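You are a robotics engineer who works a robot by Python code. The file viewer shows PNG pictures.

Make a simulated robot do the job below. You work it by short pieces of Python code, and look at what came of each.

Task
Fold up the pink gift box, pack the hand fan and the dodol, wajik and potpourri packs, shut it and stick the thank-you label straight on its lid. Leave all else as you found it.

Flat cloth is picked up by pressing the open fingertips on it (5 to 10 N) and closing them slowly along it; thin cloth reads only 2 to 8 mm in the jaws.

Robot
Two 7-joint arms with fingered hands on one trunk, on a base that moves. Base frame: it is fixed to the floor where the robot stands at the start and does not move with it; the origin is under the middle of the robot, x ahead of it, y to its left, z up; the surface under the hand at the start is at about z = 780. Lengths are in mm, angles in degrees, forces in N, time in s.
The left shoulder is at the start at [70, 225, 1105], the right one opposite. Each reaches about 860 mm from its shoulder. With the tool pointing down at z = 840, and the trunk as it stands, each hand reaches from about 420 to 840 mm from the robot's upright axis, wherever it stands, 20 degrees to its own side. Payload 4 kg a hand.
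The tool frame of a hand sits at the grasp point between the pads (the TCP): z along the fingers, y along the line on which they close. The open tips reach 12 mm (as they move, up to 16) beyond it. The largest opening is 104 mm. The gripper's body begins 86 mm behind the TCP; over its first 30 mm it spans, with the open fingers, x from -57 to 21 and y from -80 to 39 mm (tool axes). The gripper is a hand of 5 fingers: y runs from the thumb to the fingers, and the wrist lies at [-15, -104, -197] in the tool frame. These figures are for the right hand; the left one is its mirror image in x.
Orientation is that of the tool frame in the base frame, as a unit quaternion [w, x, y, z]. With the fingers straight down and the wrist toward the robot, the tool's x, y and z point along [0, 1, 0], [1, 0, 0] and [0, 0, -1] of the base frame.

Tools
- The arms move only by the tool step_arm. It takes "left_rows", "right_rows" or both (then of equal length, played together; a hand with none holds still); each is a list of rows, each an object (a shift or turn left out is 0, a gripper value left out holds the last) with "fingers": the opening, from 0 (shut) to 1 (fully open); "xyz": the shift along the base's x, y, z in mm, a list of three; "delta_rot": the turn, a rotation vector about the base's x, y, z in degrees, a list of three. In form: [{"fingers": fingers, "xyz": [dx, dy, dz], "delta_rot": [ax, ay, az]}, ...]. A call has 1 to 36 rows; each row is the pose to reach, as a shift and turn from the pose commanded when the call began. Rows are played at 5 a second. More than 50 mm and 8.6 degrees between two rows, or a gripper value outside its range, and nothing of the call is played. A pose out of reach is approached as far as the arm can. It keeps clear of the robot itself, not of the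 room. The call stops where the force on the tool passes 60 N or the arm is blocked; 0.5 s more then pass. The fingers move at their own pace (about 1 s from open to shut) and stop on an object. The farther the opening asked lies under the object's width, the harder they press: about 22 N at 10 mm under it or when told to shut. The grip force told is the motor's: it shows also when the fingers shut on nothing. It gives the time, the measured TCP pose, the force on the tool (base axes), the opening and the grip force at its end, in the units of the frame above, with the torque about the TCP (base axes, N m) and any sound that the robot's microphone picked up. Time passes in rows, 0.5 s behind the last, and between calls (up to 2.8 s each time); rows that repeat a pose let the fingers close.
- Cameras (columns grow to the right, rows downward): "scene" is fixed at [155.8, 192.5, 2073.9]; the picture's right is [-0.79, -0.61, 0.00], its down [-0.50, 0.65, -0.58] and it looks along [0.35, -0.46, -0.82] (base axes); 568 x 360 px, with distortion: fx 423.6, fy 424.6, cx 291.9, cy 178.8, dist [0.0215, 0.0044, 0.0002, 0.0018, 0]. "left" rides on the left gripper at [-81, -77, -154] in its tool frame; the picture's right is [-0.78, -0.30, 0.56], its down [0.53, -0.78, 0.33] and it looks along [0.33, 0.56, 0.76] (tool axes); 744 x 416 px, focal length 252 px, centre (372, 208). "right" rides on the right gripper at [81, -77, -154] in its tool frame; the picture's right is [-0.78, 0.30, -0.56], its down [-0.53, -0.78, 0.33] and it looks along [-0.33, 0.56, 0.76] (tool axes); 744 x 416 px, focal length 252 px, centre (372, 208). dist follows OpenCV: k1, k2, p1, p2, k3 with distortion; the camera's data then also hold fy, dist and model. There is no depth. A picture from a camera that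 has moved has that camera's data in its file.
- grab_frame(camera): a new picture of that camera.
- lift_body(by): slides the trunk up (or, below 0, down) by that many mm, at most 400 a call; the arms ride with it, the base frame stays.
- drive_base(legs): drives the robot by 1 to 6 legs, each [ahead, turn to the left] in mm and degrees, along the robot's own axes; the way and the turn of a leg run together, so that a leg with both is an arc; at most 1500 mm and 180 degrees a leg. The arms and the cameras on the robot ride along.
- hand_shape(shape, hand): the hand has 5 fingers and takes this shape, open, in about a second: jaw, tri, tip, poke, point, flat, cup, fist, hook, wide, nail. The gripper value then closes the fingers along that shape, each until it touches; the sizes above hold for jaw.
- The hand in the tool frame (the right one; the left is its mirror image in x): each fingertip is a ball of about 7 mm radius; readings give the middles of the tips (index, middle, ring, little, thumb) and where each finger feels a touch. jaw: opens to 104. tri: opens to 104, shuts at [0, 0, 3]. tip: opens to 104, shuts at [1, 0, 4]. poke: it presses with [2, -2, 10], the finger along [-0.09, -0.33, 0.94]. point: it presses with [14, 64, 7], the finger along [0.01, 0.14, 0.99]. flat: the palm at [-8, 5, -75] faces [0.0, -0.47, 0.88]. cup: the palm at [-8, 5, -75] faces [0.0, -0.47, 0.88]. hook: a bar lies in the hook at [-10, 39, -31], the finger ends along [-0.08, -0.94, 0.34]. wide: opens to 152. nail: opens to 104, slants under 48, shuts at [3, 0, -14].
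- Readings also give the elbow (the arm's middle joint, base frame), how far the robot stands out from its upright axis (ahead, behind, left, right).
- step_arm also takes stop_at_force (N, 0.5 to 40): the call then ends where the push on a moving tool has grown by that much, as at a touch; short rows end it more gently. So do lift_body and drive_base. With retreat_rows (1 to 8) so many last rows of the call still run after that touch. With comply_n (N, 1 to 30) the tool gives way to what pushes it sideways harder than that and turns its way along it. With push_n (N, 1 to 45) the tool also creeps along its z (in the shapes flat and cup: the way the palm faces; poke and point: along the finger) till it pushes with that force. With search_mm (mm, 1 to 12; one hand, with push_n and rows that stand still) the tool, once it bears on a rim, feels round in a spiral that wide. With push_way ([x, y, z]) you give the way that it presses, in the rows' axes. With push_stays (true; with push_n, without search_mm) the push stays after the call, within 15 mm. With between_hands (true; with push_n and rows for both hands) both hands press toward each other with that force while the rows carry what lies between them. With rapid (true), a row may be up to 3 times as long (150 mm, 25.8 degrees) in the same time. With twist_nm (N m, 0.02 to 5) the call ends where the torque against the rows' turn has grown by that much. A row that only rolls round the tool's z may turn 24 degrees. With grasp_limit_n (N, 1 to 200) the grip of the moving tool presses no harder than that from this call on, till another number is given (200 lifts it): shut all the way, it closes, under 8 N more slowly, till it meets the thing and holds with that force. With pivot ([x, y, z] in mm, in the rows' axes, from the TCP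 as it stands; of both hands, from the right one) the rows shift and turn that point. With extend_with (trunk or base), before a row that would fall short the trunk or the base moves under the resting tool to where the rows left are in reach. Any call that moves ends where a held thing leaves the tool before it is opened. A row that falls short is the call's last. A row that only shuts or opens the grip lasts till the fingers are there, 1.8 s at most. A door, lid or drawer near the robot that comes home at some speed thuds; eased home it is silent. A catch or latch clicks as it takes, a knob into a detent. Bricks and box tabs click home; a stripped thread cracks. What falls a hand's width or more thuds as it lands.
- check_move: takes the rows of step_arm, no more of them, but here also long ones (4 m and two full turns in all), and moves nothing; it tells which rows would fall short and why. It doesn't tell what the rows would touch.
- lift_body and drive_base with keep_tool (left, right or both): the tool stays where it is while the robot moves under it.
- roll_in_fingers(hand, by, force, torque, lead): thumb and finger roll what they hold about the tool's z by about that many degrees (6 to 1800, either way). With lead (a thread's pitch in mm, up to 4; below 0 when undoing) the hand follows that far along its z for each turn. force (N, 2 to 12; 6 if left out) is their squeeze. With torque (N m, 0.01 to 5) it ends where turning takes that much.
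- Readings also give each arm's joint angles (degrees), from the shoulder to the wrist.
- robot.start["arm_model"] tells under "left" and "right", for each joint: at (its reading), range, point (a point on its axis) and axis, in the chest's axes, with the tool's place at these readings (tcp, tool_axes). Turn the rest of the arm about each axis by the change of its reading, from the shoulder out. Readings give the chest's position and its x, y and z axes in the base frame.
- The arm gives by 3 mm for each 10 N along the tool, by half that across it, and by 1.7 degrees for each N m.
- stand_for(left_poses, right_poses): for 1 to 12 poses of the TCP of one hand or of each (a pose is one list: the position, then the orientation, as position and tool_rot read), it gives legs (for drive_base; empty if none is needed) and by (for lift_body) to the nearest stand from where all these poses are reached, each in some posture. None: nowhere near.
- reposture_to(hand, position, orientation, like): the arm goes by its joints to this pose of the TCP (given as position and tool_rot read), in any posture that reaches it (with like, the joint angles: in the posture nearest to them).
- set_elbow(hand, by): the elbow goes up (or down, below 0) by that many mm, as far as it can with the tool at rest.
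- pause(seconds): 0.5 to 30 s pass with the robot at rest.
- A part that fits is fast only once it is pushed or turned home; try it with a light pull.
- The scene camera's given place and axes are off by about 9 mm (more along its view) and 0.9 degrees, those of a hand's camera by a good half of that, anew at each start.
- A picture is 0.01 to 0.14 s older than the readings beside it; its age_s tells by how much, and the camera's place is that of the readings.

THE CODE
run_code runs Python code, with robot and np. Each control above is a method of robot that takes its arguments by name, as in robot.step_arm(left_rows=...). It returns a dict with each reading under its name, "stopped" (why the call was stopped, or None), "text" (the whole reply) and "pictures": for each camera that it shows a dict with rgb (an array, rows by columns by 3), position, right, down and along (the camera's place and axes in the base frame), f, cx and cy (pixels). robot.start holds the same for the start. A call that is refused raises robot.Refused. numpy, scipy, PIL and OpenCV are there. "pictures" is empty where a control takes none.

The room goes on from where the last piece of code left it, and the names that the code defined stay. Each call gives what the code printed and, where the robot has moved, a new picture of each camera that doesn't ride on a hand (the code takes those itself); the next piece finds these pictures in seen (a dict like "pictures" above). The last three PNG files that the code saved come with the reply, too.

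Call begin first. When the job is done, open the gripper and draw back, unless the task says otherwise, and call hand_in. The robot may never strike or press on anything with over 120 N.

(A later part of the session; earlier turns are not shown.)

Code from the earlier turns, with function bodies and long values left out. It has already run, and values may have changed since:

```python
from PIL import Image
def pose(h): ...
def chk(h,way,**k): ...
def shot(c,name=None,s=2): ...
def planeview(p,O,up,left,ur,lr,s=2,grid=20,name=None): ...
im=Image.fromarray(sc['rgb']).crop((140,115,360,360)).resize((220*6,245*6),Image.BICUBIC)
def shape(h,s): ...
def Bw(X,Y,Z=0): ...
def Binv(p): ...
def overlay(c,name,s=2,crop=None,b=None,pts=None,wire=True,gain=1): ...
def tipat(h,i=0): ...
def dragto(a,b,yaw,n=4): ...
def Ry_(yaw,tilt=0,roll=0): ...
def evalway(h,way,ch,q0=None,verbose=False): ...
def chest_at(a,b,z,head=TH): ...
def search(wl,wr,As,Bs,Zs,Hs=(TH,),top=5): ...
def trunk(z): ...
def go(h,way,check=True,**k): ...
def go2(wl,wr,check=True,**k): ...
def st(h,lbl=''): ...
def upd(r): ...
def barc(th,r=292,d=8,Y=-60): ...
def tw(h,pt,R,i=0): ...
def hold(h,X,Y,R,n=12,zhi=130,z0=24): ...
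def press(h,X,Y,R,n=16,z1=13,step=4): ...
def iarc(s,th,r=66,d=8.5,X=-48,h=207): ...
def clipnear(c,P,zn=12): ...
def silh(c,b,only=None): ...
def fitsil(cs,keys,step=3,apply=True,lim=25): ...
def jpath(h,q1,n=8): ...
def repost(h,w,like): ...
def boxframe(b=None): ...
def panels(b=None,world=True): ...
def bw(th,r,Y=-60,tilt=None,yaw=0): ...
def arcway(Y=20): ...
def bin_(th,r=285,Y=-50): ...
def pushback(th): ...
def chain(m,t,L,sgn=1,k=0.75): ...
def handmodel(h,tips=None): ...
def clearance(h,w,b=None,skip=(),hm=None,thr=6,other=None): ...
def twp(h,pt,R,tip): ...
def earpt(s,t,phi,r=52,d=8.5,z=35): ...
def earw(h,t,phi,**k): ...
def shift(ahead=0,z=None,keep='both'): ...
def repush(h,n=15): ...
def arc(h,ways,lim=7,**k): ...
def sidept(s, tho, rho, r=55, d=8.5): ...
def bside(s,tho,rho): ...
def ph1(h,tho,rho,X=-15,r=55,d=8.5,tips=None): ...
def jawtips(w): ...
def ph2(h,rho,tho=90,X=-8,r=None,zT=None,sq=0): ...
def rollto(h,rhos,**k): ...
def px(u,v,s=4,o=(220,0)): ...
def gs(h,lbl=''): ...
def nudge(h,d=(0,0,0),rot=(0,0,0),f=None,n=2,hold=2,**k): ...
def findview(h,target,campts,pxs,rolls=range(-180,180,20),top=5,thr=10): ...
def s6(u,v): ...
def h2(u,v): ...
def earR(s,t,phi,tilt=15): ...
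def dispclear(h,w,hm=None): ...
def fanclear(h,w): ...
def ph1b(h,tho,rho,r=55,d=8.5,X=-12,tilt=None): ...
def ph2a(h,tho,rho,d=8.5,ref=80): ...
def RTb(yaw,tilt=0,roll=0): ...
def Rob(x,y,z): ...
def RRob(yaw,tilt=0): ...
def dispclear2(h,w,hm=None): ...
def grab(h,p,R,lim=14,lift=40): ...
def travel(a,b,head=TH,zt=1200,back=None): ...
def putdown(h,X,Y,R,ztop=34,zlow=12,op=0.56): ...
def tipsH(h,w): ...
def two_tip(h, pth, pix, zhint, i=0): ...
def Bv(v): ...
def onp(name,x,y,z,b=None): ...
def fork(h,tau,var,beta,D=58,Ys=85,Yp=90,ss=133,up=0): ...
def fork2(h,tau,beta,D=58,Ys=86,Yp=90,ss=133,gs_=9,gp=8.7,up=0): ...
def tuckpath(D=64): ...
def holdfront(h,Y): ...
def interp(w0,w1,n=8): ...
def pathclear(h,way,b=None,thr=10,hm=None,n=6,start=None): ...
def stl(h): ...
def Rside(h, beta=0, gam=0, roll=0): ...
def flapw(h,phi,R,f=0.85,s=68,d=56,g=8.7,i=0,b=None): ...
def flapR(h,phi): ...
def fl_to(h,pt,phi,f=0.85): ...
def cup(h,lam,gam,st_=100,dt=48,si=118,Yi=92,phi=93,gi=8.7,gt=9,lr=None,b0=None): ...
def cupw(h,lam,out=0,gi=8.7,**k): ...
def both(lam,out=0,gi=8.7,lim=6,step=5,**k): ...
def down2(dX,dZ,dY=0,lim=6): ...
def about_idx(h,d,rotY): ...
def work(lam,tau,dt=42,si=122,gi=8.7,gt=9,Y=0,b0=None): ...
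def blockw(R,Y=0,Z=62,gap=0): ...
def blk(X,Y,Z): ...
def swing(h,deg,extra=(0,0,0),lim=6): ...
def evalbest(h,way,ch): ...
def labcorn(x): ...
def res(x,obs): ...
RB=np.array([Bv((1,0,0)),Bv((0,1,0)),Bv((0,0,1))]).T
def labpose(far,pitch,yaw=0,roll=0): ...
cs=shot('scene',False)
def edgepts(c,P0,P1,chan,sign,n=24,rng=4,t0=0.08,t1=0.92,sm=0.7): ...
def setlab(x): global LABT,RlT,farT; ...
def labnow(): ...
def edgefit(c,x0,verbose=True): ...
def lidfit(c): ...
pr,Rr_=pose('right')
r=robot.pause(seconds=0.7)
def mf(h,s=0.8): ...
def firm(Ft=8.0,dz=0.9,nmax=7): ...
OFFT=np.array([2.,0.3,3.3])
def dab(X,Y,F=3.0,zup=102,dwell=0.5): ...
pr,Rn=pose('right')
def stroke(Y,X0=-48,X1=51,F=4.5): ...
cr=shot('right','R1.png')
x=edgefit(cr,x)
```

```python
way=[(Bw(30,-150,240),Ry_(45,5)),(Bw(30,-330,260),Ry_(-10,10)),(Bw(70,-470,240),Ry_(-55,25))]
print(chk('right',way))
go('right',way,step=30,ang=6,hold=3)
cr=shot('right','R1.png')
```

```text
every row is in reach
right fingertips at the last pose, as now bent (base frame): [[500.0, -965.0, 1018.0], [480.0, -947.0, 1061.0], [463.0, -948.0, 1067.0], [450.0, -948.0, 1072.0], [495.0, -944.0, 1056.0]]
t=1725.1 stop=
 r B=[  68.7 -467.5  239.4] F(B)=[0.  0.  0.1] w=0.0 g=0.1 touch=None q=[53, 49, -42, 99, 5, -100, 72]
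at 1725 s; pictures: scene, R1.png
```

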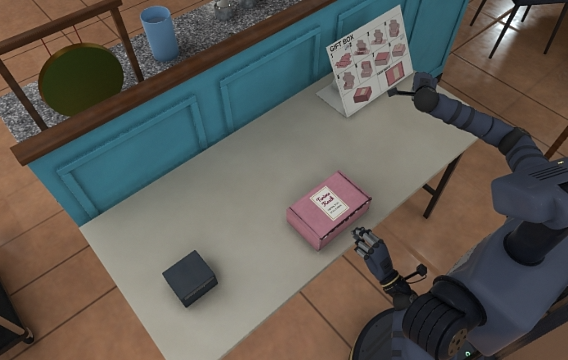

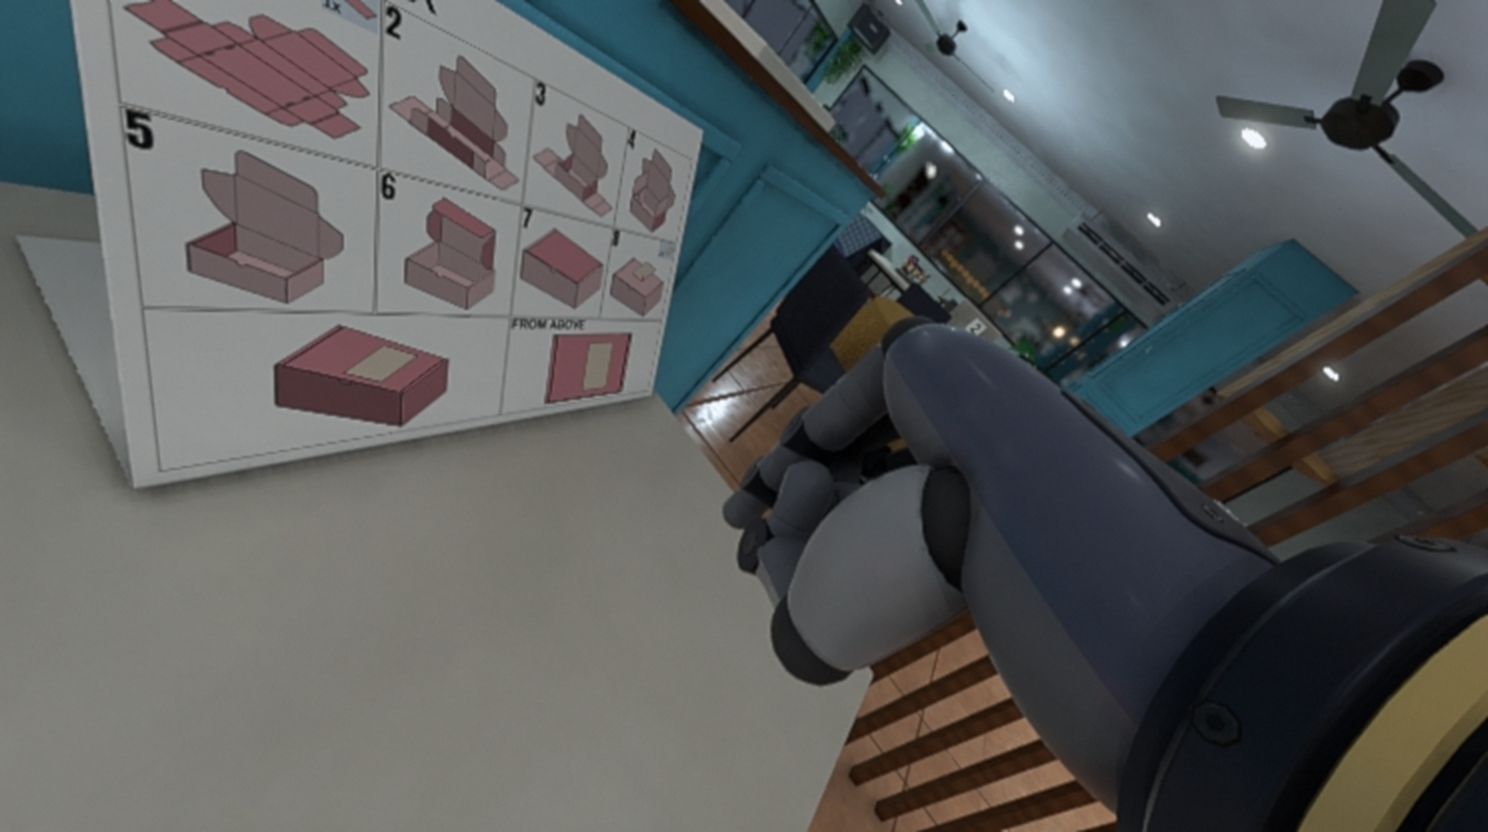

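```python
go('right',[(Bw(20,-380,270),Ry_(-15,10)),(Bw(-50,-300,280),Ry_(25,5))],step=30,ang=6,hold=1)
shape('right','jaw')
pL,RL=pose('left')
way=[(pL+Bv((0,60,50)),RL),(pL+Bv((10,170,90)),RL)]
print(chk('left',way))
go('left',way,step=25,hold=1)
shape('left','jaw')
r=robot.step_arm(left_rows=[{'fingers':1.0}]*3,right_rows=[{'fingers':1.0}]*3); upd(r)
r=robot.pause(seconds=20); upd(r)
print(r['left_grip_width'],r['right_grip_width'],r['left_mean force'],r['right_mean force'],[l for l in r['text'].split('\n') if 'sound' in l.lower()])
cs=shot('scene',False); cr=shot('right','R1.png')
from PIL import Image
s0=robot.start['pictures']['scene']['rgb']
im=np.vstack([s0,cs['rgb']]); Image.fromarray(im).resize((int(568*2.2),int(720*2.2)),Image.LANCZOS).save('CMP.png')
overlay(cs,'S2.png',s=9,crop=(275,160,385,260),wire=False)
```

```text
t=1728.6 stop=
 r B=[ -51.2 -298.8  281. ] F(B)=[0.  0.  0.1] w=0.0 g=0.1 touch=None q=[49, 64, -26, 120, 73, -81, 18]
left hand would fall short: row 2 (row 2: joint 4 at its end (1 is at the shoulder); short by 113.0 mm and 0.0 degrees; the last pose is in reach with the trunk moved by 50.0 mm; with extend_with the robot looks for a place from which the rows are in reach)
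left fingertips at the last pose, as now bent (base frame): [[409.0, -233.0, 1073.0], [412.0, -217.0, 1074.0], [355.0, -188.0, 1068.0], [351.0, -175.0, 1069.0], [404.0, -223.0, 1049.0]]
Traceback (most recent call last):
  File "code246", line 6, in <module>
    go('left',way,step=25,hold=1)
    ~~^^^^^^^^^^^^^^^^^^^^^^^^^^^
  File "code36", line 9, in go
    if not t.startswith('every'): raise Short(t[:330])
                                  ^^^^^^^^^^^^^^^^^^^^
Short: left hand would fall short: row 2, 3 (row 2: joint 4 at its end (1 is at the shoulder); short by 54.0 mm and 0.0 degrees; the last pose is in reach with the trunk moved by 50.0 mm; with extend_with the robot looks for a place from which the rows are in reach)
left fingertips at the last pose, as now bent (base frame): [[409.0, -
at 1730 s; pictures: scene
```

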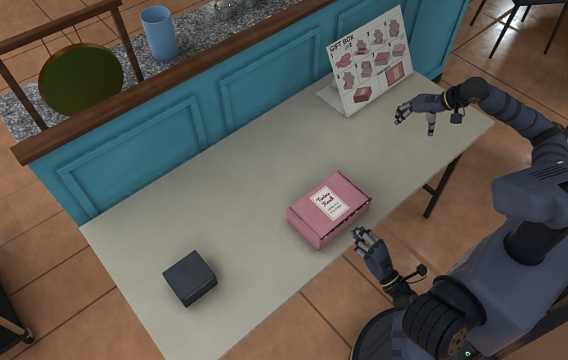

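```python
pL,RL=pose('left')
for way in ([(Bw(-140,100,240),RL),(Bw(-70,230,300),RL)],[(Bw(-130,90,240),RL),(Bw(-40,230,300),RL)]):
    t=chk('left',way); print(t[:120])
    if t.startswith('every'):
        go('left',way,step=25,hold=1); break
shape('left','jaw')
r=robot.step_arm(left_rows=[{'fingers':1.0}]*3,right_rows=[{'fingers':1.0}]*3); upd(r)
r=robot.pause(seconds=20); upd(r)
print(r['left_grip_width'],r['right_grip_width'],r['left_mean force'],r['right_mean force'],[l for l in r['text'].split('\n') if 'sound' in l.lower()])
cs=shot('scene',False); cr=shot('right','R1.png')
from PIL import Image
s0=robot.start['pictures']['scene']['rgb']
im=np.vstack([s0,cs['rgb']]); Image.fromarray(im).resize((int(568*2.2),int(720*2.2)),Image.LANCZOS).save('CMP.png')
overlay(cs,'S2.png',s=9,crop=(275,160,385,260),wire=False)
```

```text
every row is in reach
left fingertips at the last pose, as now bent (base frame): [[497.0, -262.0, 1091.0], [500.0, -246
t=1732.3 stop=
 l B=[-67.7 230.  300.6] F(B)=[ 0.1 -0.6  0.6] w=11.1 g=0.1 touch=None q=[-16, 41, -7, 141, 114, 34, -91]
103.9 103.2 [0.06, -0.05, -0.02] [0.02, 0.02, -0.04] []
at 1754 s; pictures: scene, R1.png, CMP.png, S2.png
```

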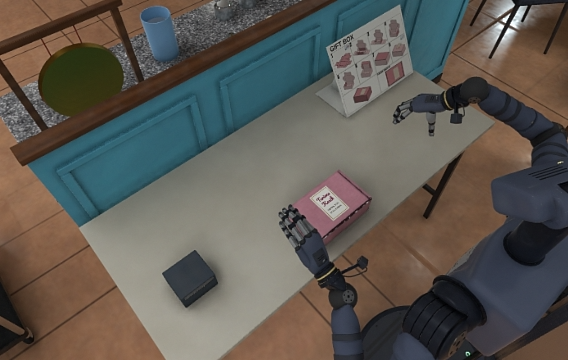

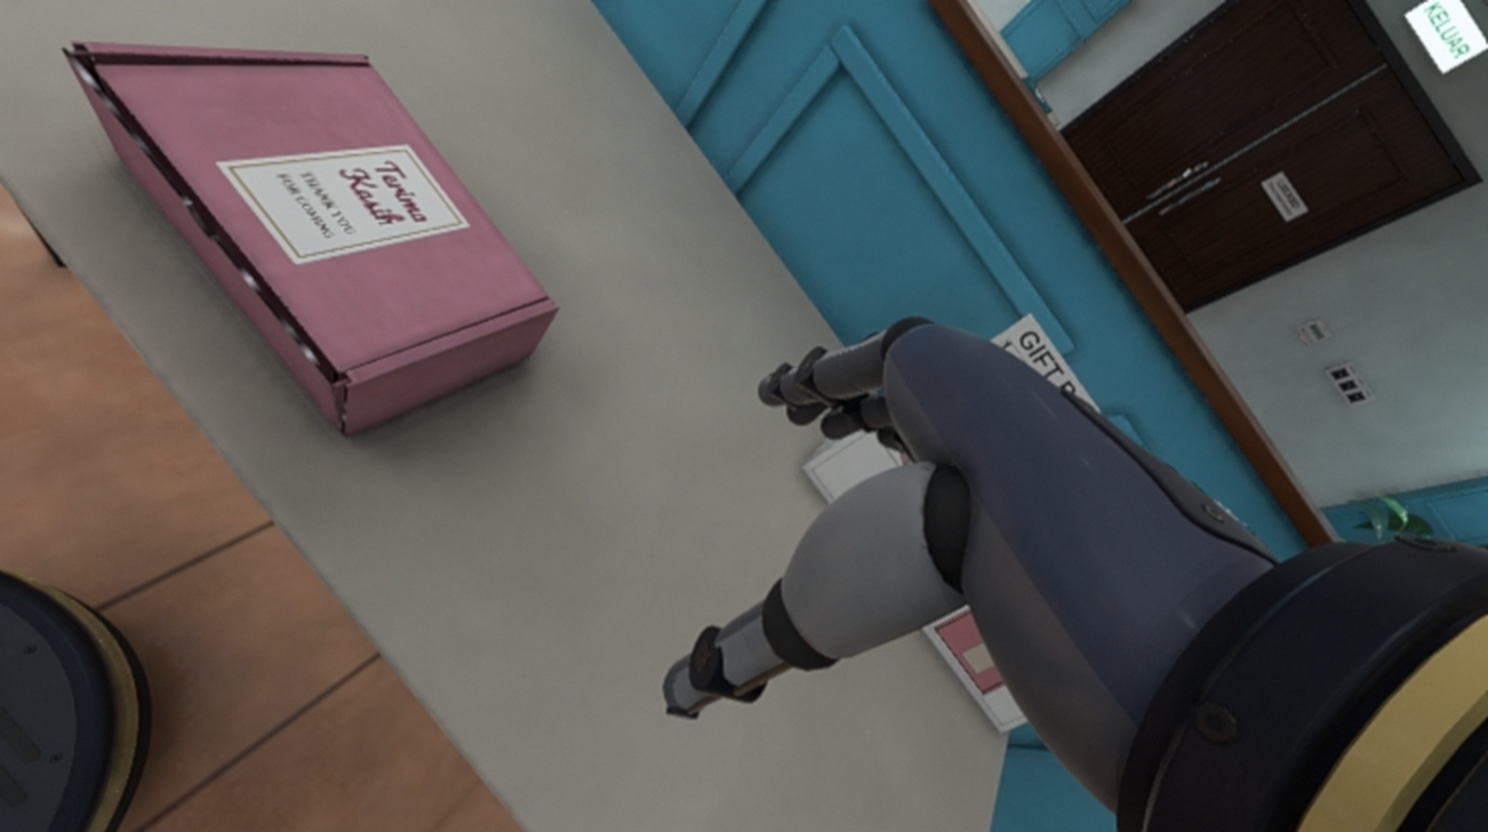

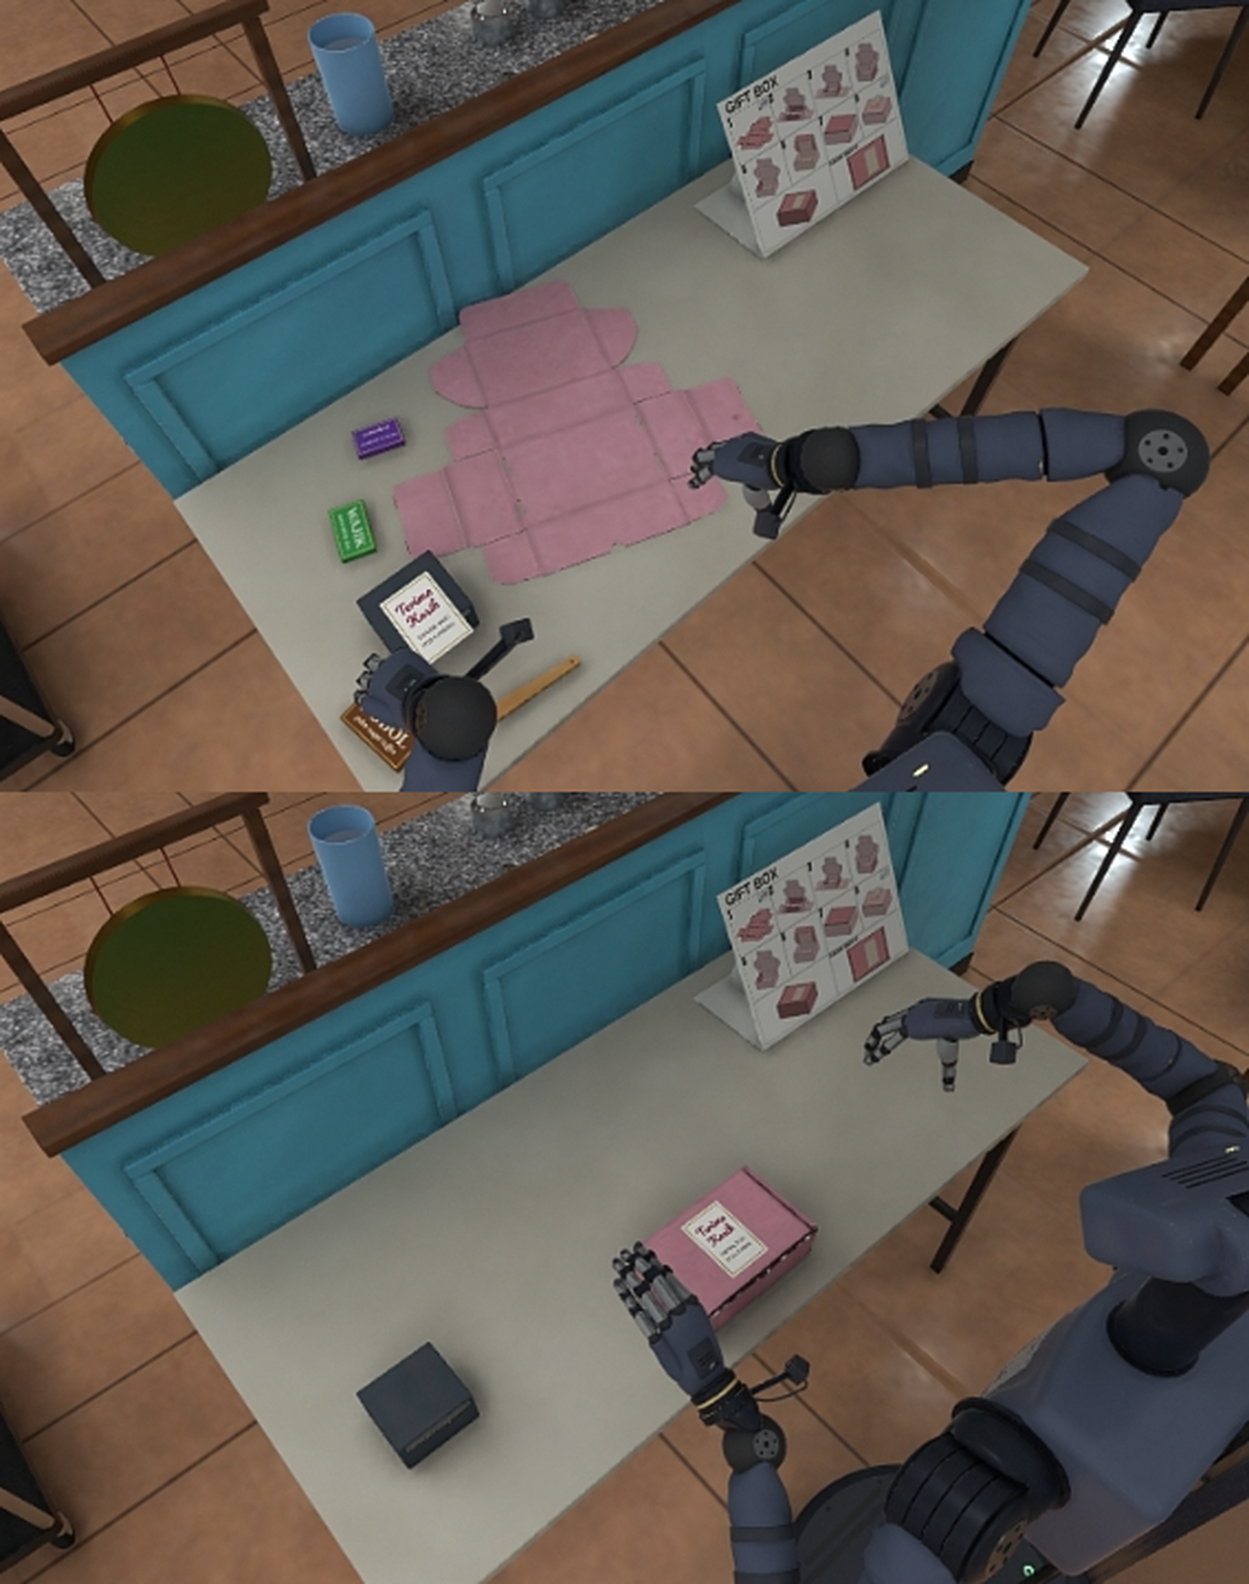

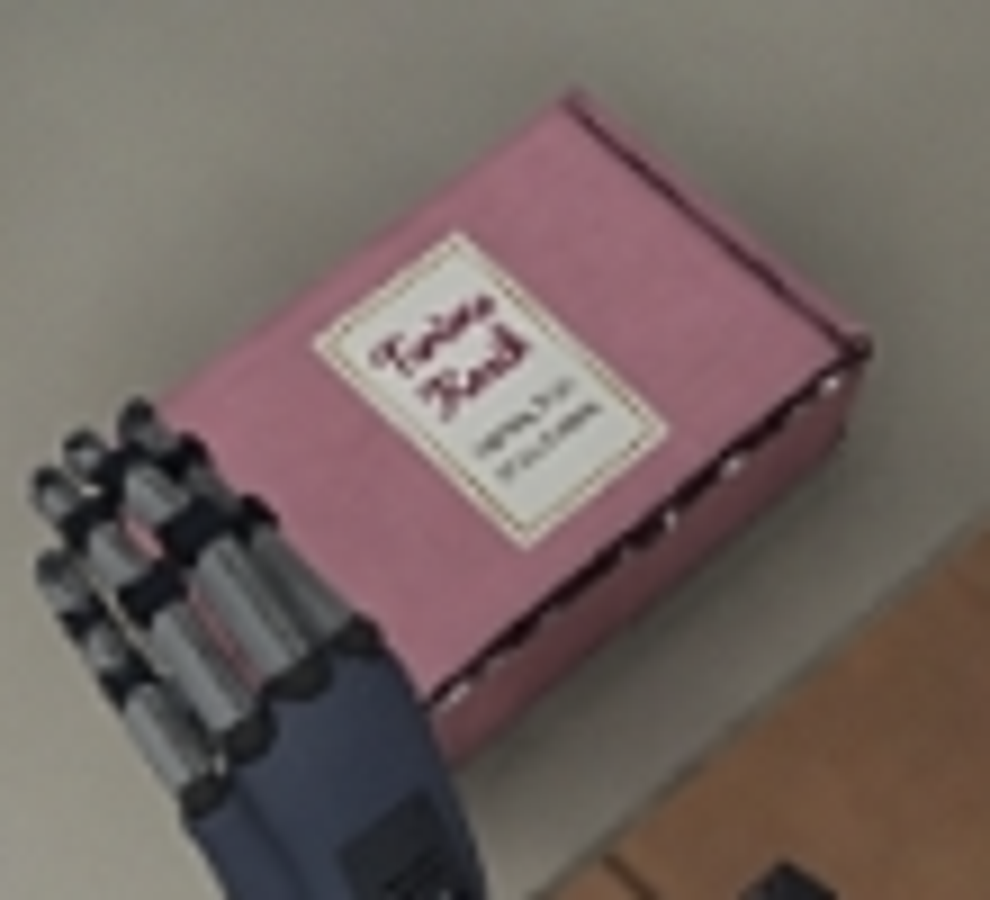

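Request:
hand_in()

```text
Handed in.
```

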